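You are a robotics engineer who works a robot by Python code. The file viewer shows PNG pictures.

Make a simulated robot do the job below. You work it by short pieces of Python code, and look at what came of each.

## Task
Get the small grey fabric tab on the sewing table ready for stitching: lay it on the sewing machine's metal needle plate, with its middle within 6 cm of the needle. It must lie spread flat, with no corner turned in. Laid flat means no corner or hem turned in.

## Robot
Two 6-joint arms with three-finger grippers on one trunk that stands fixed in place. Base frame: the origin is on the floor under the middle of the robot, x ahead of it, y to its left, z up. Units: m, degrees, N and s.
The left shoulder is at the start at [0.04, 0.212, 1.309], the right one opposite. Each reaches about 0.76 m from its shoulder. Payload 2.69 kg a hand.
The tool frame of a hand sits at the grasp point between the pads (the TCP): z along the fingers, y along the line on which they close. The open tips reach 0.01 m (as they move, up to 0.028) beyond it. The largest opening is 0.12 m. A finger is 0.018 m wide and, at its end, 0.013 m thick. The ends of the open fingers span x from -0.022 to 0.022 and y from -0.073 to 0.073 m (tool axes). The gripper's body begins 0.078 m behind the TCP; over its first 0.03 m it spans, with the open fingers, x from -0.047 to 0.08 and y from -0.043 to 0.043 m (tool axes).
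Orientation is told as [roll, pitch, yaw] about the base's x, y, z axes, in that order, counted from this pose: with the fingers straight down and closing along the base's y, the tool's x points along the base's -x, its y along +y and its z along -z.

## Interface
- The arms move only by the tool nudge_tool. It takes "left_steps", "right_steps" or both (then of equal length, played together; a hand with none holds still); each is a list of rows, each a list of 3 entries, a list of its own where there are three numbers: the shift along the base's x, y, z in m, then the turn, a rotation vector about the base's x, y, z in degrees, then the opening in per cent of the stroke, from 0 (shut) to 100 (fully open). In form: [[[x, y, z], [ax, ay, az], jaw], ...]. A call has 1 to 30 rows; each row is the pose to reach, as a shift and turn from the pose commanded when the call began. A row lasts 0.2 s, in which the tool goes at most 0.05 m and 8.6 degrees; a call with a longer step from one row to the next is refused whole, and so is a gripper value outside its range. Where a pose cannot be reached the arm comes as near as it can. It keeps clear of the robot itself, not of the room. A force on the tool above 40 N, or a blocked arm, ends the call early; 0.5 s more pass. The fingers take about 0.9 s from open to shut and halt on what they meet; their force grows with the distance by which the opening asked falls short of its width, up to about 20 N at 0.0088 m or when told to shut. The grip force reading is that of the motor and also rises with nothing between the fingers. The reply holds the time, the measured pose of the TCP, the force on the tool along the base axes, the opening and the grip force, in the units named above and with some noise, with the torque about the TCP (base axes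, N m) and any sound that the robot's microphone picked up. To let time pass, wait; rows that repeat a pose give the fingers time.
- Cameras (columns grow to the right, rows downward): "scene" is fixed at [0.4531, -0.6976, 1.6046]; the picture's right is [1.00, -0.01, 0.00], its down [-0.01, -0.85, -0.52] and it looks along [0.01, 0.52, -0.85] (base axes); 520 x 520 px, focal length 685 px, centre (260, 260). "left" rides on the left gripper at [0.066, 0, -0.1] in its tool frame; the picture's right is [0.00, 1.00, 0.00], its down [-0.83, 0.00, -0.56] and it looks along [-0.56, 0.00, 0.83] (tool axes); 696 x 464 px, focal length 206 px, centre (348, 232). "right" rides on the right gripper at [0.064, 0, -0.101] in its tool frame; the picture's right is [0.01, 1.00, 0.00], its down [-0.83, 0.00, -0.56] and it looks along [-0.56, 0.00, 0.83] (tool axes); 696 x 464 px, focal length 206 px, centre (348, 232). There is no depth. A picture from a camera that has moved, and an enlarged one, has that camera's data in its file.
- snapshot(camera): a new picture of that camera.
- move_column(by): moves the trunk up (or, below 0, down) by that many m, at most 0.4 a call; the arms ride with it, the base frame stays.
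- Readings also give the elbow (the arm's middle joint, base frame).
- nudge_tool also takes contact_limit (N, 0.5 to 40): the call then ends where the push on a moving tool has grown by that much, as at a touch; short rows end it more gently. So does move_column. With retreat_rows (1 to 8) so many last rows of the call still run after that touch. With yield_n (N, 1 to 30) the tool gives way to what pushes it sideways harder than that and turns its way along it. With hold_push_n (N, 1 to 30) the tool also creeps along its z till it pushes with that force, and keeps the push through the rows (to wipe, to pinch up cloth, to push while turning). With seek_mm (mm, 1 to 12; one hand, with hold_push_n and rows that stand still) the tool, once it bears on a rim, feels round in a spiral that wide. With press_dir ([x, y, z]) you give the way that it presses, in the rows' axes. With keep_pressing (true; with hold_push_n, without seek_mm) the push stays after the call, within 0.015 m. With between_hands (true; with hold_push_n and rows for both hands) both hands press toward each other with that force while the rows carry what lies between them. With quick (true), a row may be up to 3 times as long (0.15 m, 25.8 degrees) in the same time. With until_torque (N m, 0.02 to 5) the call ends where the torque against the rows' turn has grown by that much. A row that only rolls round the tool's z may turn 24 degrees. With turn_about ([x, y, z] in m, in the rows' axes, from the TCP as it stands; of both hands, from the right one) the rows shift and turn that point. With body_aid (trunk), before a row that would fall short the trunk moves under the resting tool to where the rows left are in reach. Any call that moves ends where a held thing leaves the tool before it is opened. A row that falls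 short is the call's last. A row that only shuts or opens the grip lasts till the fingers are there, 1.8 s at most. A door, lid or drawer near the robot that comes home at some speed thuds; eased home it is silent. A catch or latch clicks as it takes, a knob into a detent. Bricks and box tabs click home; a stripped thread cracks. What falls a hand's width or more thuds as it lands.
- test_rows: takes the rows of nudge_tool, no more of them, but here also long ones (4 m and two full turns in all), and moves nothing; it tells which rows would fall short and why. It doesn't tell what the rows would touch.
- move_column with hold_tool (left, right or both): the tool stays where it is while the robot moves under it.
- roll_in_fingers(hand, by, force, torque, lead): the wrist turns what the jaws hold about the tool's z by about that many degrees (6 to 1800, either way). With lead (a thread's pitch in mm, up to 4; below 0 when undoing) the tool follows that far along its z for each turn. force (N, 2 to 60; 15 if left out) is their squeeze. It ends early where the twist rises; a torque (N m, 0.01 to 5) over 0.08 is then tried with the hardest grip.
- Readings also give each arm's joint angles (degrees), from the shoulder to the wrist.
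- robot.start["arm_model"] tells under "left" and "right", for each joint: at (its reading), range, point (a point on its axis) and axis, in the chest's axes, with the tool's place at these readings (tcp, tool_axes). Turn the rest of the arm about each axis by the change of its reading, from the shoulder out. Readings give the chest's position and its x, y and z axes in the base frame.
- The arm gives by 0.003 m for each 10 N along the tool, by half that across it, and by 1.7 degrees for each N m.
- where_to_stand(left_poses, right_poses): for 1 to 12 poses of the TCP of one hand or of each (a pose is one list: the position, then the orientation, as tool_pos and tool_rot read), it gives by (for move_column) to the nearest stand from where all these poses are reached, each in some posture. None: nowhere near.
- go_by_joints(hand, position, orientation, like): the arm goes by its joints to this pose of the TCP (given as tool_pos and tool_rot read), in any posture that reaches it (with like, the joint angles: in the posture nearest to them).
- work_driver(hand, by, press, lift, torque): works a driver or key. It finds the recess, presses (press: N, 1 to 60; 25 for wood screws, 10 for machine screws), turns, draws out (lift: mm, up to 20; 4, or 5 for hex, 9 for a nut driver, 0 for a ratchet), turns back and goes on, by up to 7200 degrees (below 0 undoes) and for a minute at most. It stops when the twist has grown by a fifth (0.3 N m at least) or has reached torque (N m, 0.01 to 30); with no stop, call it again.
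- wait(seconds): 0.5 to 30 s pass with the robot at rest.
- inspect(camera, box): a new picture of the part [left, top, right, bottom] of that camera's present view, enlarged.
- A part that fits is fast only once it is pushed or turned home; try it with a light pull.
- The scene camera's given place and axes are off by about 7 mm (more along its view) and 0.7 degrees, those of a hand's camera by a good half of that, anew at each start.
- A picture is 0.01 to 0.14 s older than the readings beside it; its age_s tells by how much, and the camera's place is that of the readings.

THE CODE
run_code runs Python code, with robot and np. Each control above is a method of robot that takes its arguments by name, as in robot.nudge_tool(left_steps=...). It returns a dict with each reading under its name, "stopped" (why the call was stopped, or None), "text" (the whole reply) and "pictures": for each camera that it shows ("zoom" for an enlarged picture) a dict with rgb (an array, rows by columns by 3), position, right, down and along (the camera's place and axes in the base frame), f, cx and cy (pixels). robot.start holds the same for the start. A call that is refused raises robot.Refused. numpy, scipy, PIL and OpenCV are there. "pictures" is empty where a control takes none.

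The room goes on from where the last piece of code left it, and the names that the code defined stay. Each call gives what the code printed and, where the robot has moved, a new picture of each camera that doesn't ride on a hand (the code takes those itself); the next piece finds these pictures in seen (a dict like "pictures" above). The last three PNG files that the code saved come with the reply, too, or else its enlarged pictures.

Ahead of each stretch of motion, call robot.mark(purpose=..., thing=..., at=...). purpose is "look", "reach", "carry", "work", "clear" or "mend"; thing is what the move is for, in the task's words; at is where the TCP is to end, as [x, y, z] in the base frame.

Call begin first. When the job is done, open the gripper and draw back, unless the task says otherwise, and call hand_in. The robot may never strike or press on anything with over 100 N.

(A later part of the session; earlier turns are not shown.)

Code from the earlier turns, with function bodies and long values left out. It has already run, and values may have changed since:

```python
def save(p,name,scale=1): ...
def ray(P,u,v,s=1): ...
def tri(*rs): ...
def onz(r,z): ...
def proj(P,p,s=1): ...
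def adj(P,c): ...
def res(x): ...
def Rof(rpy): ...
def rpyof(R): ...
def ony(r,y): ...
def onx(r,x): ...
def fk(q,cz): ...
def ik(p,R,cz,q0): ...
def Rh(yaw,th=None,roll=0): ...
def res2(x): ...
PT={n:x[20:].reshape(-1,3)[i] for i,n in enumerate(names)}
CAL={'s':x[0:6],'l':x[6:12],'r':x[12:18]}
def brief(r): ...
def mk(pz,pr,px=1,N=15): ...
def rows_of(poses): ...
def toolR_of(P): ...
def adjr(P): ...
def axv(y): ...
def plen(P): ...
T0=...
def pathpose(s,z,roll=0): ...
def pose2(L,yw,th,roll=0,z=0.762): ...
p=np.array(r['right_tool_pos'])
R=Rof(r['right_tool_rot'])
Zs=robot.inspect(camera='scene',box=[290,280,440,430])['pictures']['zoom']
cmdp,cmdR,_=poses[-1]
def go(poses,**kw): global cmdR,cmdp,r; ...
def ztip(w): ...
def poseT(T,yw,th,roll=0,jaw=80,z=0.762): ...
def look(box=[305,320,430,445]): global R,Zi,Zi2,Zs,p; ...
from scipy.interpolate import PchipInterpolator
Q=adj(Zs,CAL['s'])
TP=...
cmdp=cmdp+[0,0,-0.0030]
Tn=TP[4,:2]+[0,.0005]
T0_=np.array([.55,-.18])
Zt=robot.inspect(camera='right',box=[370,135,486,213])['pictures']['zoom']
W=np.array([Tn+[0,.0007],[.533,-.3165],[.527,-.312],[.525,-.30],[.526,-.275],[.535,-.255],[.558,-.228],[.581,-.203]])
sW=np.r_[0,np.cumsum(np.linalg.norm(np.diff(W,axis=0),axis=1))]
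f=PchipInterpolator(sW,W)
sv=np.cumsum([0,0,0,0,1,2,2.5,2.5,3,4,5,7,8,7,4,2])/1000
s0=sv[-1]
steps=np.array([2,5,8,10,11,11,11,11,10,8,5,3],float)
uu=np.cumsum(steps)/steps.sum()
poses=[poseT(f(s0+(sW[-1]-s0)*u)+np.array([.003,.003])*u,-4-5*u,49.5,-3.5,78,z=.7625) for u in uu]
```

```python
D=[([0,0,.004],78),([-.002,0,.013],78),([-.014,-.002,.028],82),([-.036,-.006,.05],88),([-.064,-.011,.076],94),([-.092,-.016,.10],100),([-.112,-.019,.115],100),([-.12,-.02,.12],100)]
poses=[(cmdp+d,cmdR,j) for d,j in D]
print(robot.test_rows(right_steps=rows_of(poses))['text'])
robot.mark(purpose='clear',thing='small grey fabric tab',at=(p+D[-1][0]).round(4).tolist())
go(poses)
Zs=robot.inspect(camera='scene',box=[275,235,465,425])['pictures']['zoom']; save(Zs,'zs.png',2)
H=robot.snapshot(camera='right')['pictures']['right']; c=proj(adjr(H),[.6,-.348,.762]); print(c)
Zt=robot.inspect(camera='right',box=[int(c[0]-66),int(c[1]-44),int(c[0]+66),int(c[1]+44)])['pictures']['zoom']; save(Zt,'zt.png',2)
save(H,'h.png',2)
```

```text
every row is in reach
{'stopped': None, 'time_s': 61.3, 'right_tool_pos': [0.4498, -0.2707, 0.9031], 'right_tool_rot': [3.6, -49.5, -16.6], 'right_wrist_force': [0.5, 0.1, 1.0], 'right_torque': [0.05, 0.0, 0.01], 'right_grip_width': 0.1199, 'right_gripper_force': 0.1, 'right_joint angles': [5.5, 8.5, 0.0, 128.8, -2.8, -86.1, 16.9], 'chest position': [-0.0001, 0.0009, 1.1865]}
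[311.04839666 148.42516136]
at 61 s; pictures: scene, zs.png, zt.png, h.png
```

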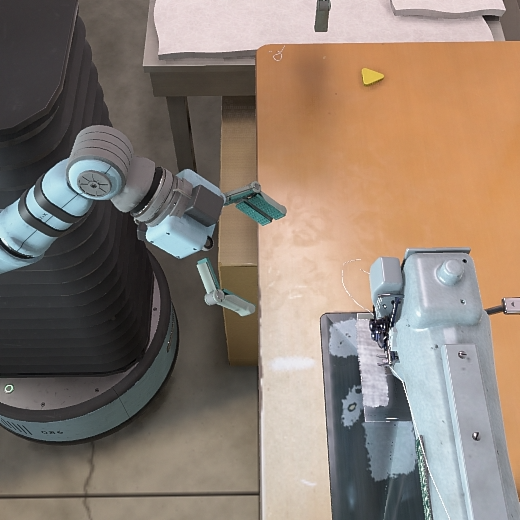

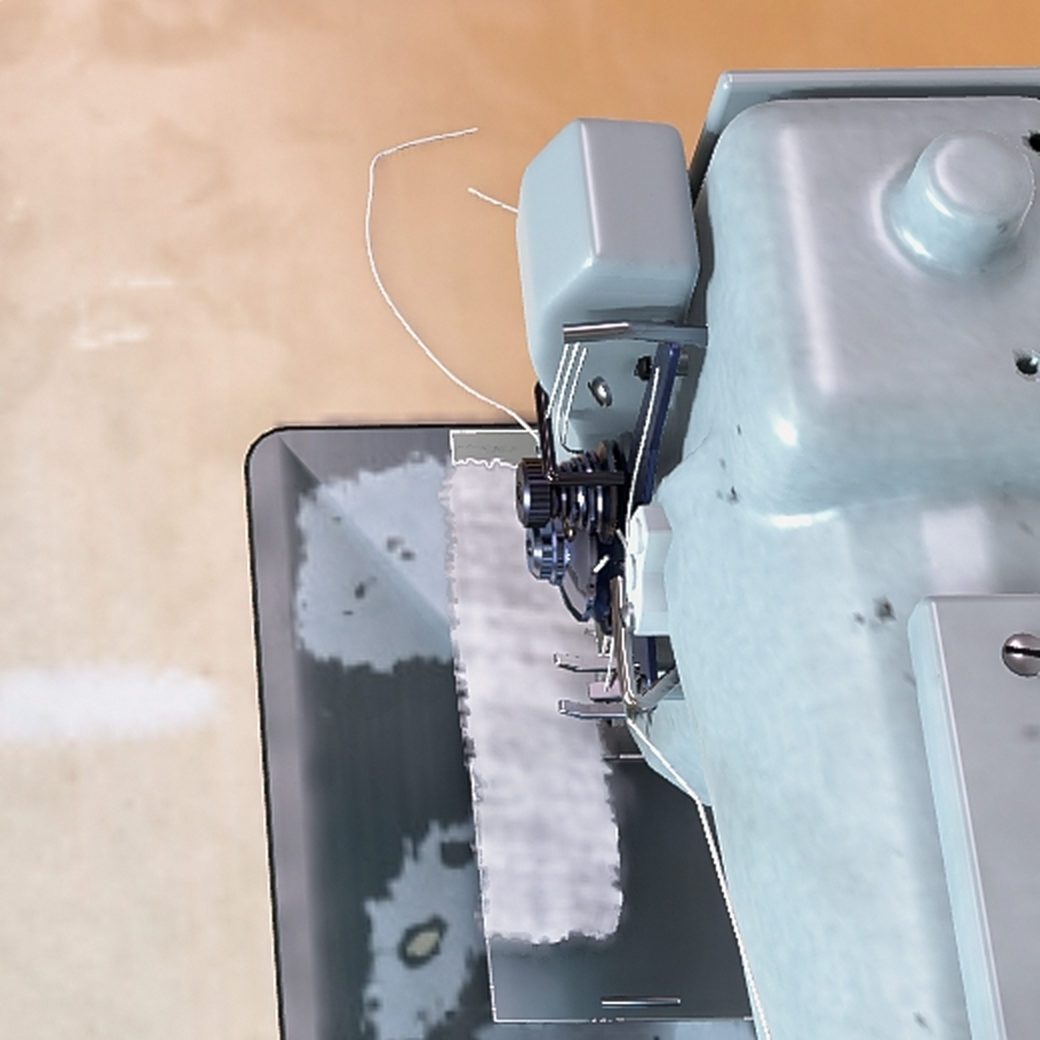

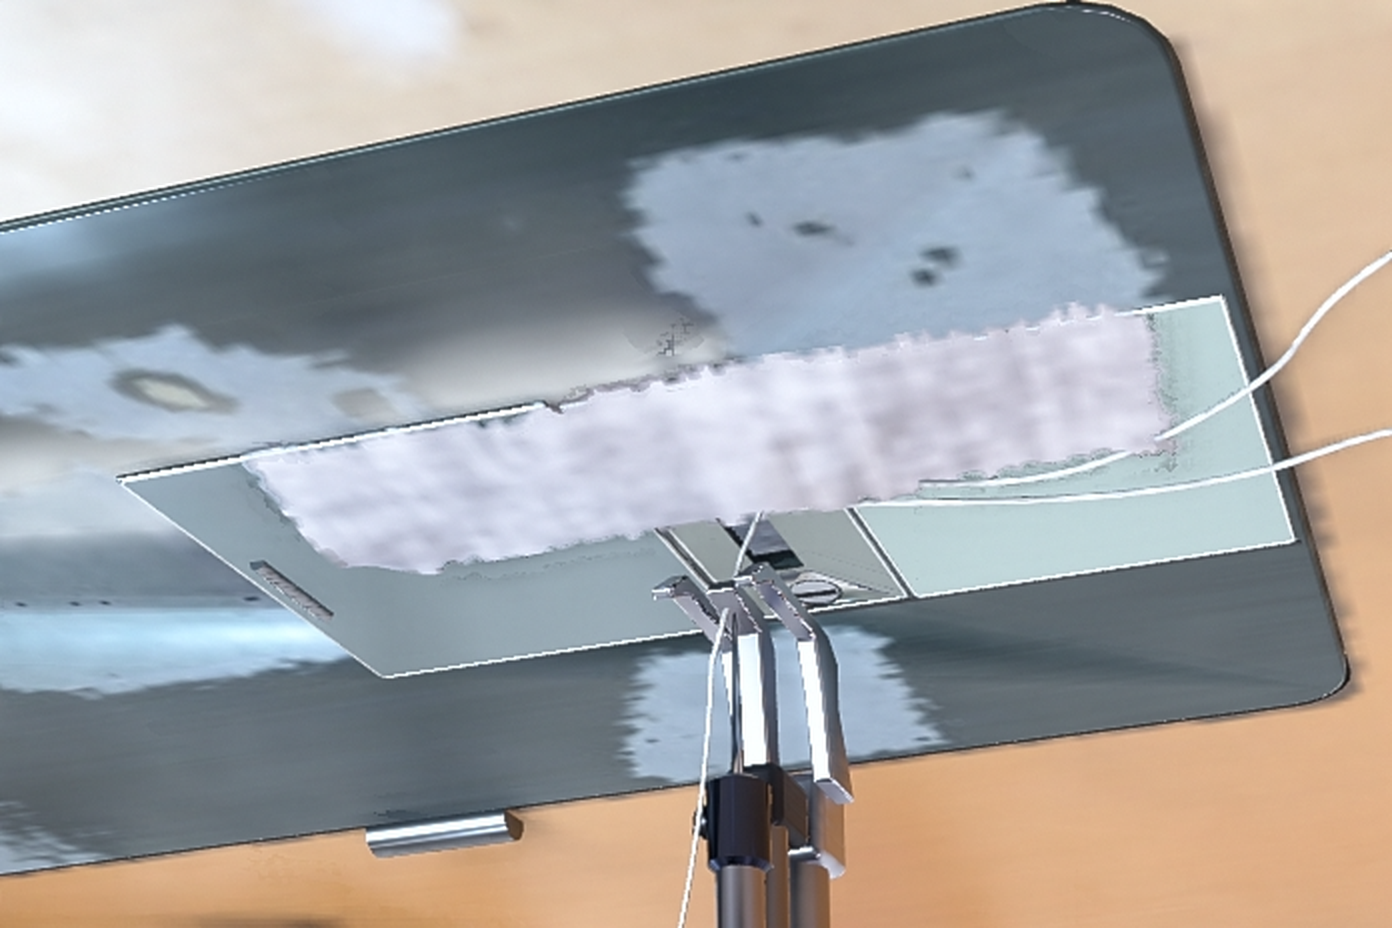

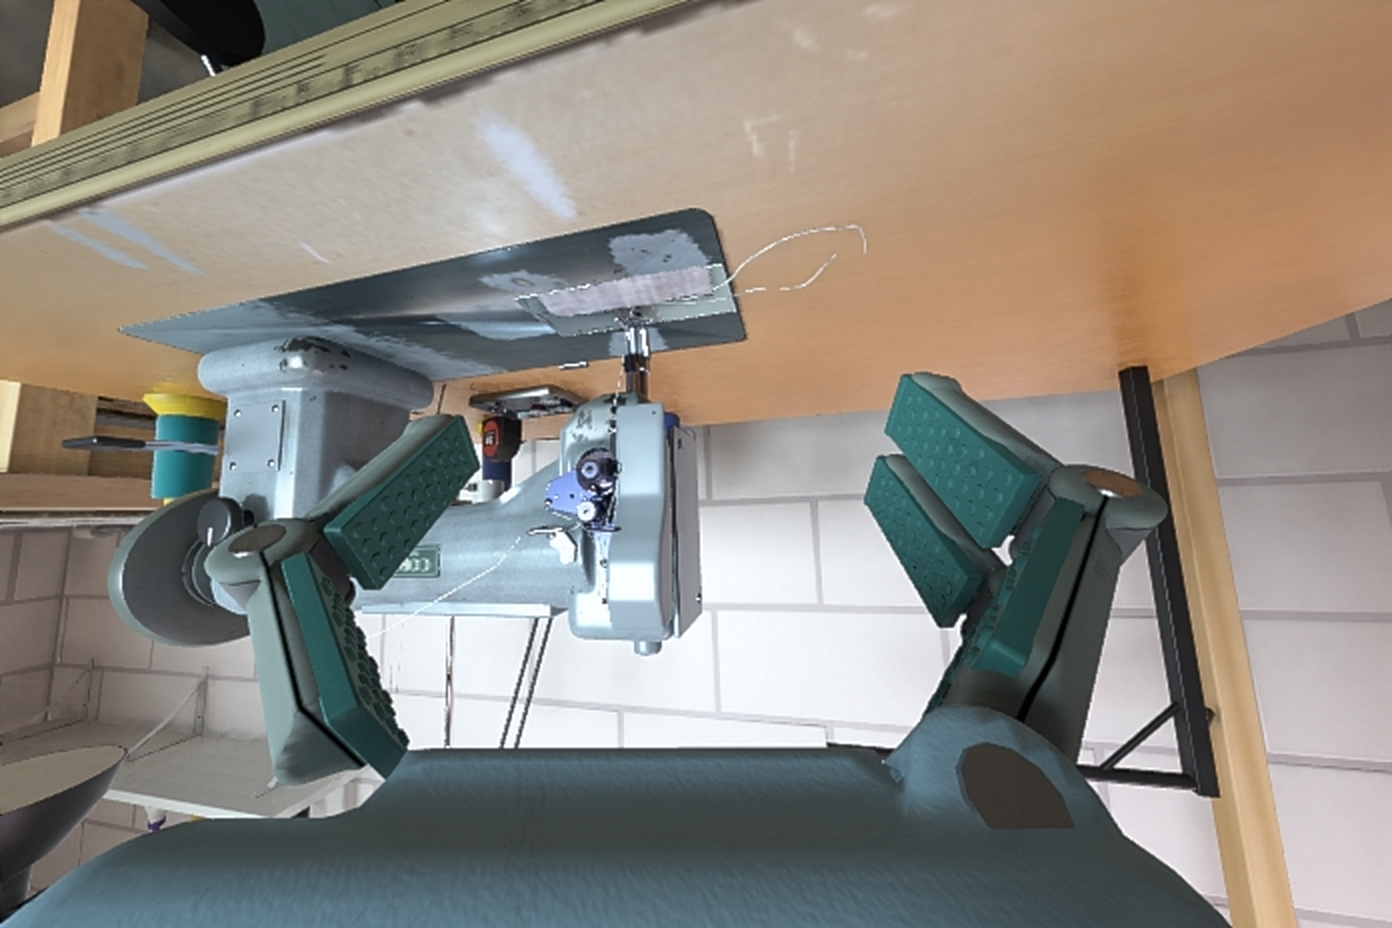

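```python
Q=adj(Zs,CAL['s'])
B,C,Dd=[onz(ray(Q,u,v,2),.762) for u,v in((443,460),(481,938),(621,936))]; print(B,C,Dd)
mid=(B+Dd)/2; print('length',np.linalg.norm(B-C),'end width',np.linalg.norm(C-Dd),'mid',mid,'to needle',np.linalg.norm((mid-PT['hole'])[:2]))
def resample(P,n=40):
    P=np.array(P)[:,:2]; s=np.r_[0,np.cumsum(np.linalg.norm(np.diff(P,axis=0),axis=1))]; t=np.linspace(0,s[-1],n); return np.c_[np.interp(t,s,P[:,0]),np.interp(t,s,P[:,1])],s[-1]
now,Ln=resample([T0[0],T0[1],[.621,-.31,.76],[.616,-.29,.76]]+[onz(ray(Q,u,v,2),.76) for u,v in((535,435),(500,407),(450,377),(400,320),(372,265),(368,215),(375,157),(420,142),(477,129))])
d=(T0[-1]-T0[-2]); d/=np.linalg.norm(d)
old,_=resample(T0+[T0[-1]+d*(Ln-plen(T0))]); print(Ln,'thread mean shift',np.linalg.norm(now.mean(0)-old.mean(0)),'max',np.linalg.norm(now-old,axis=1).max())
Zs2=robot.inspect(camera='scene',box=[350,375,400,425])['pictures']['zoom']; save(Zs2,'zs2.png',2)
```

```text
[ 0.58373608 -0.28502524  0.762     ] [ 0.58259603 -0.40878798  0.762     ] [ 0.6153106 -0.4086499  0.762    ]
length 0.12376798363146849 end width 0.032714860859169845 mid [ 0.59952334 -0.34683757  0.762     ] to needle 0.01789292219167869
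0.2032621148834768 thread mean shift 0.012201609217487454 max 0.044509981453955336
at 61 s; pictures: zs2.png
```

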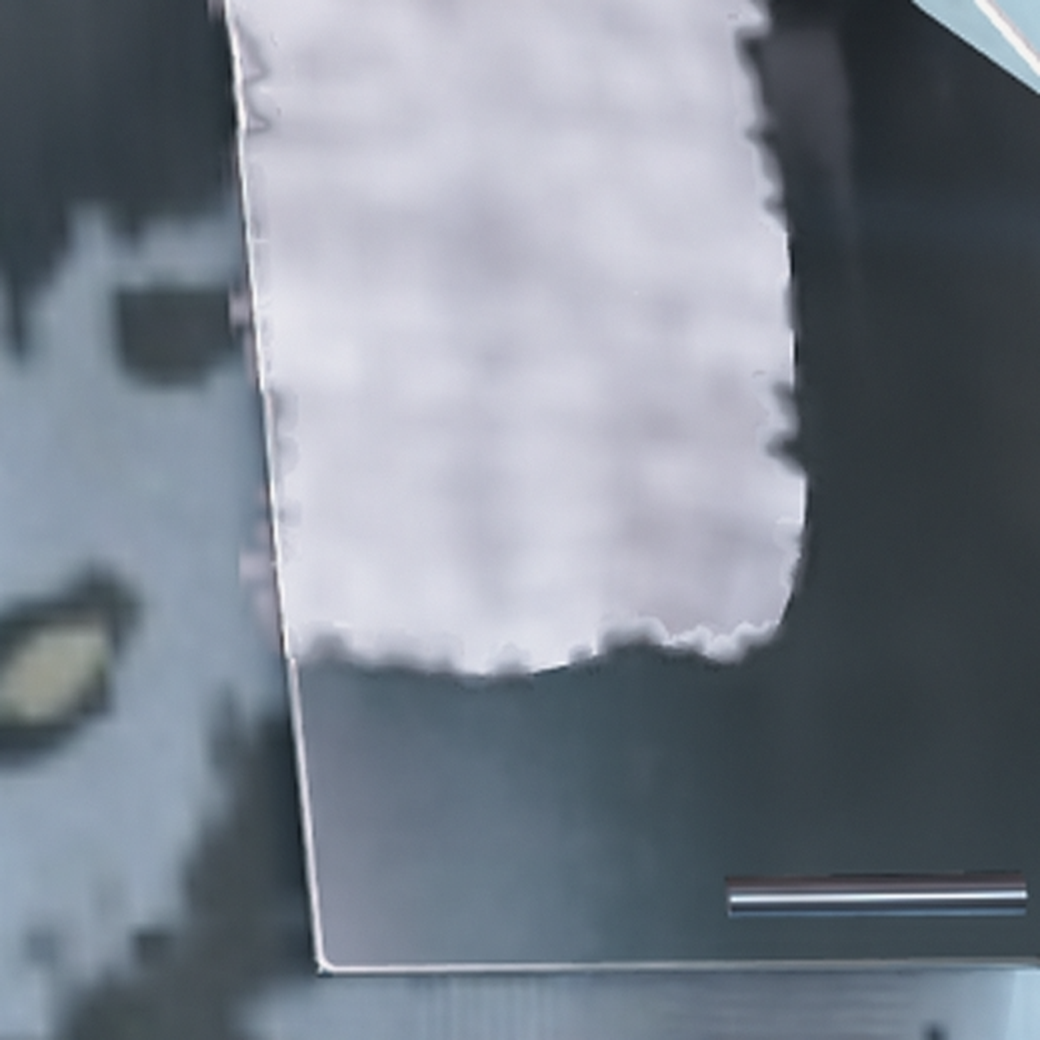

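Request:
hand_in()

```text
Handed in.
```

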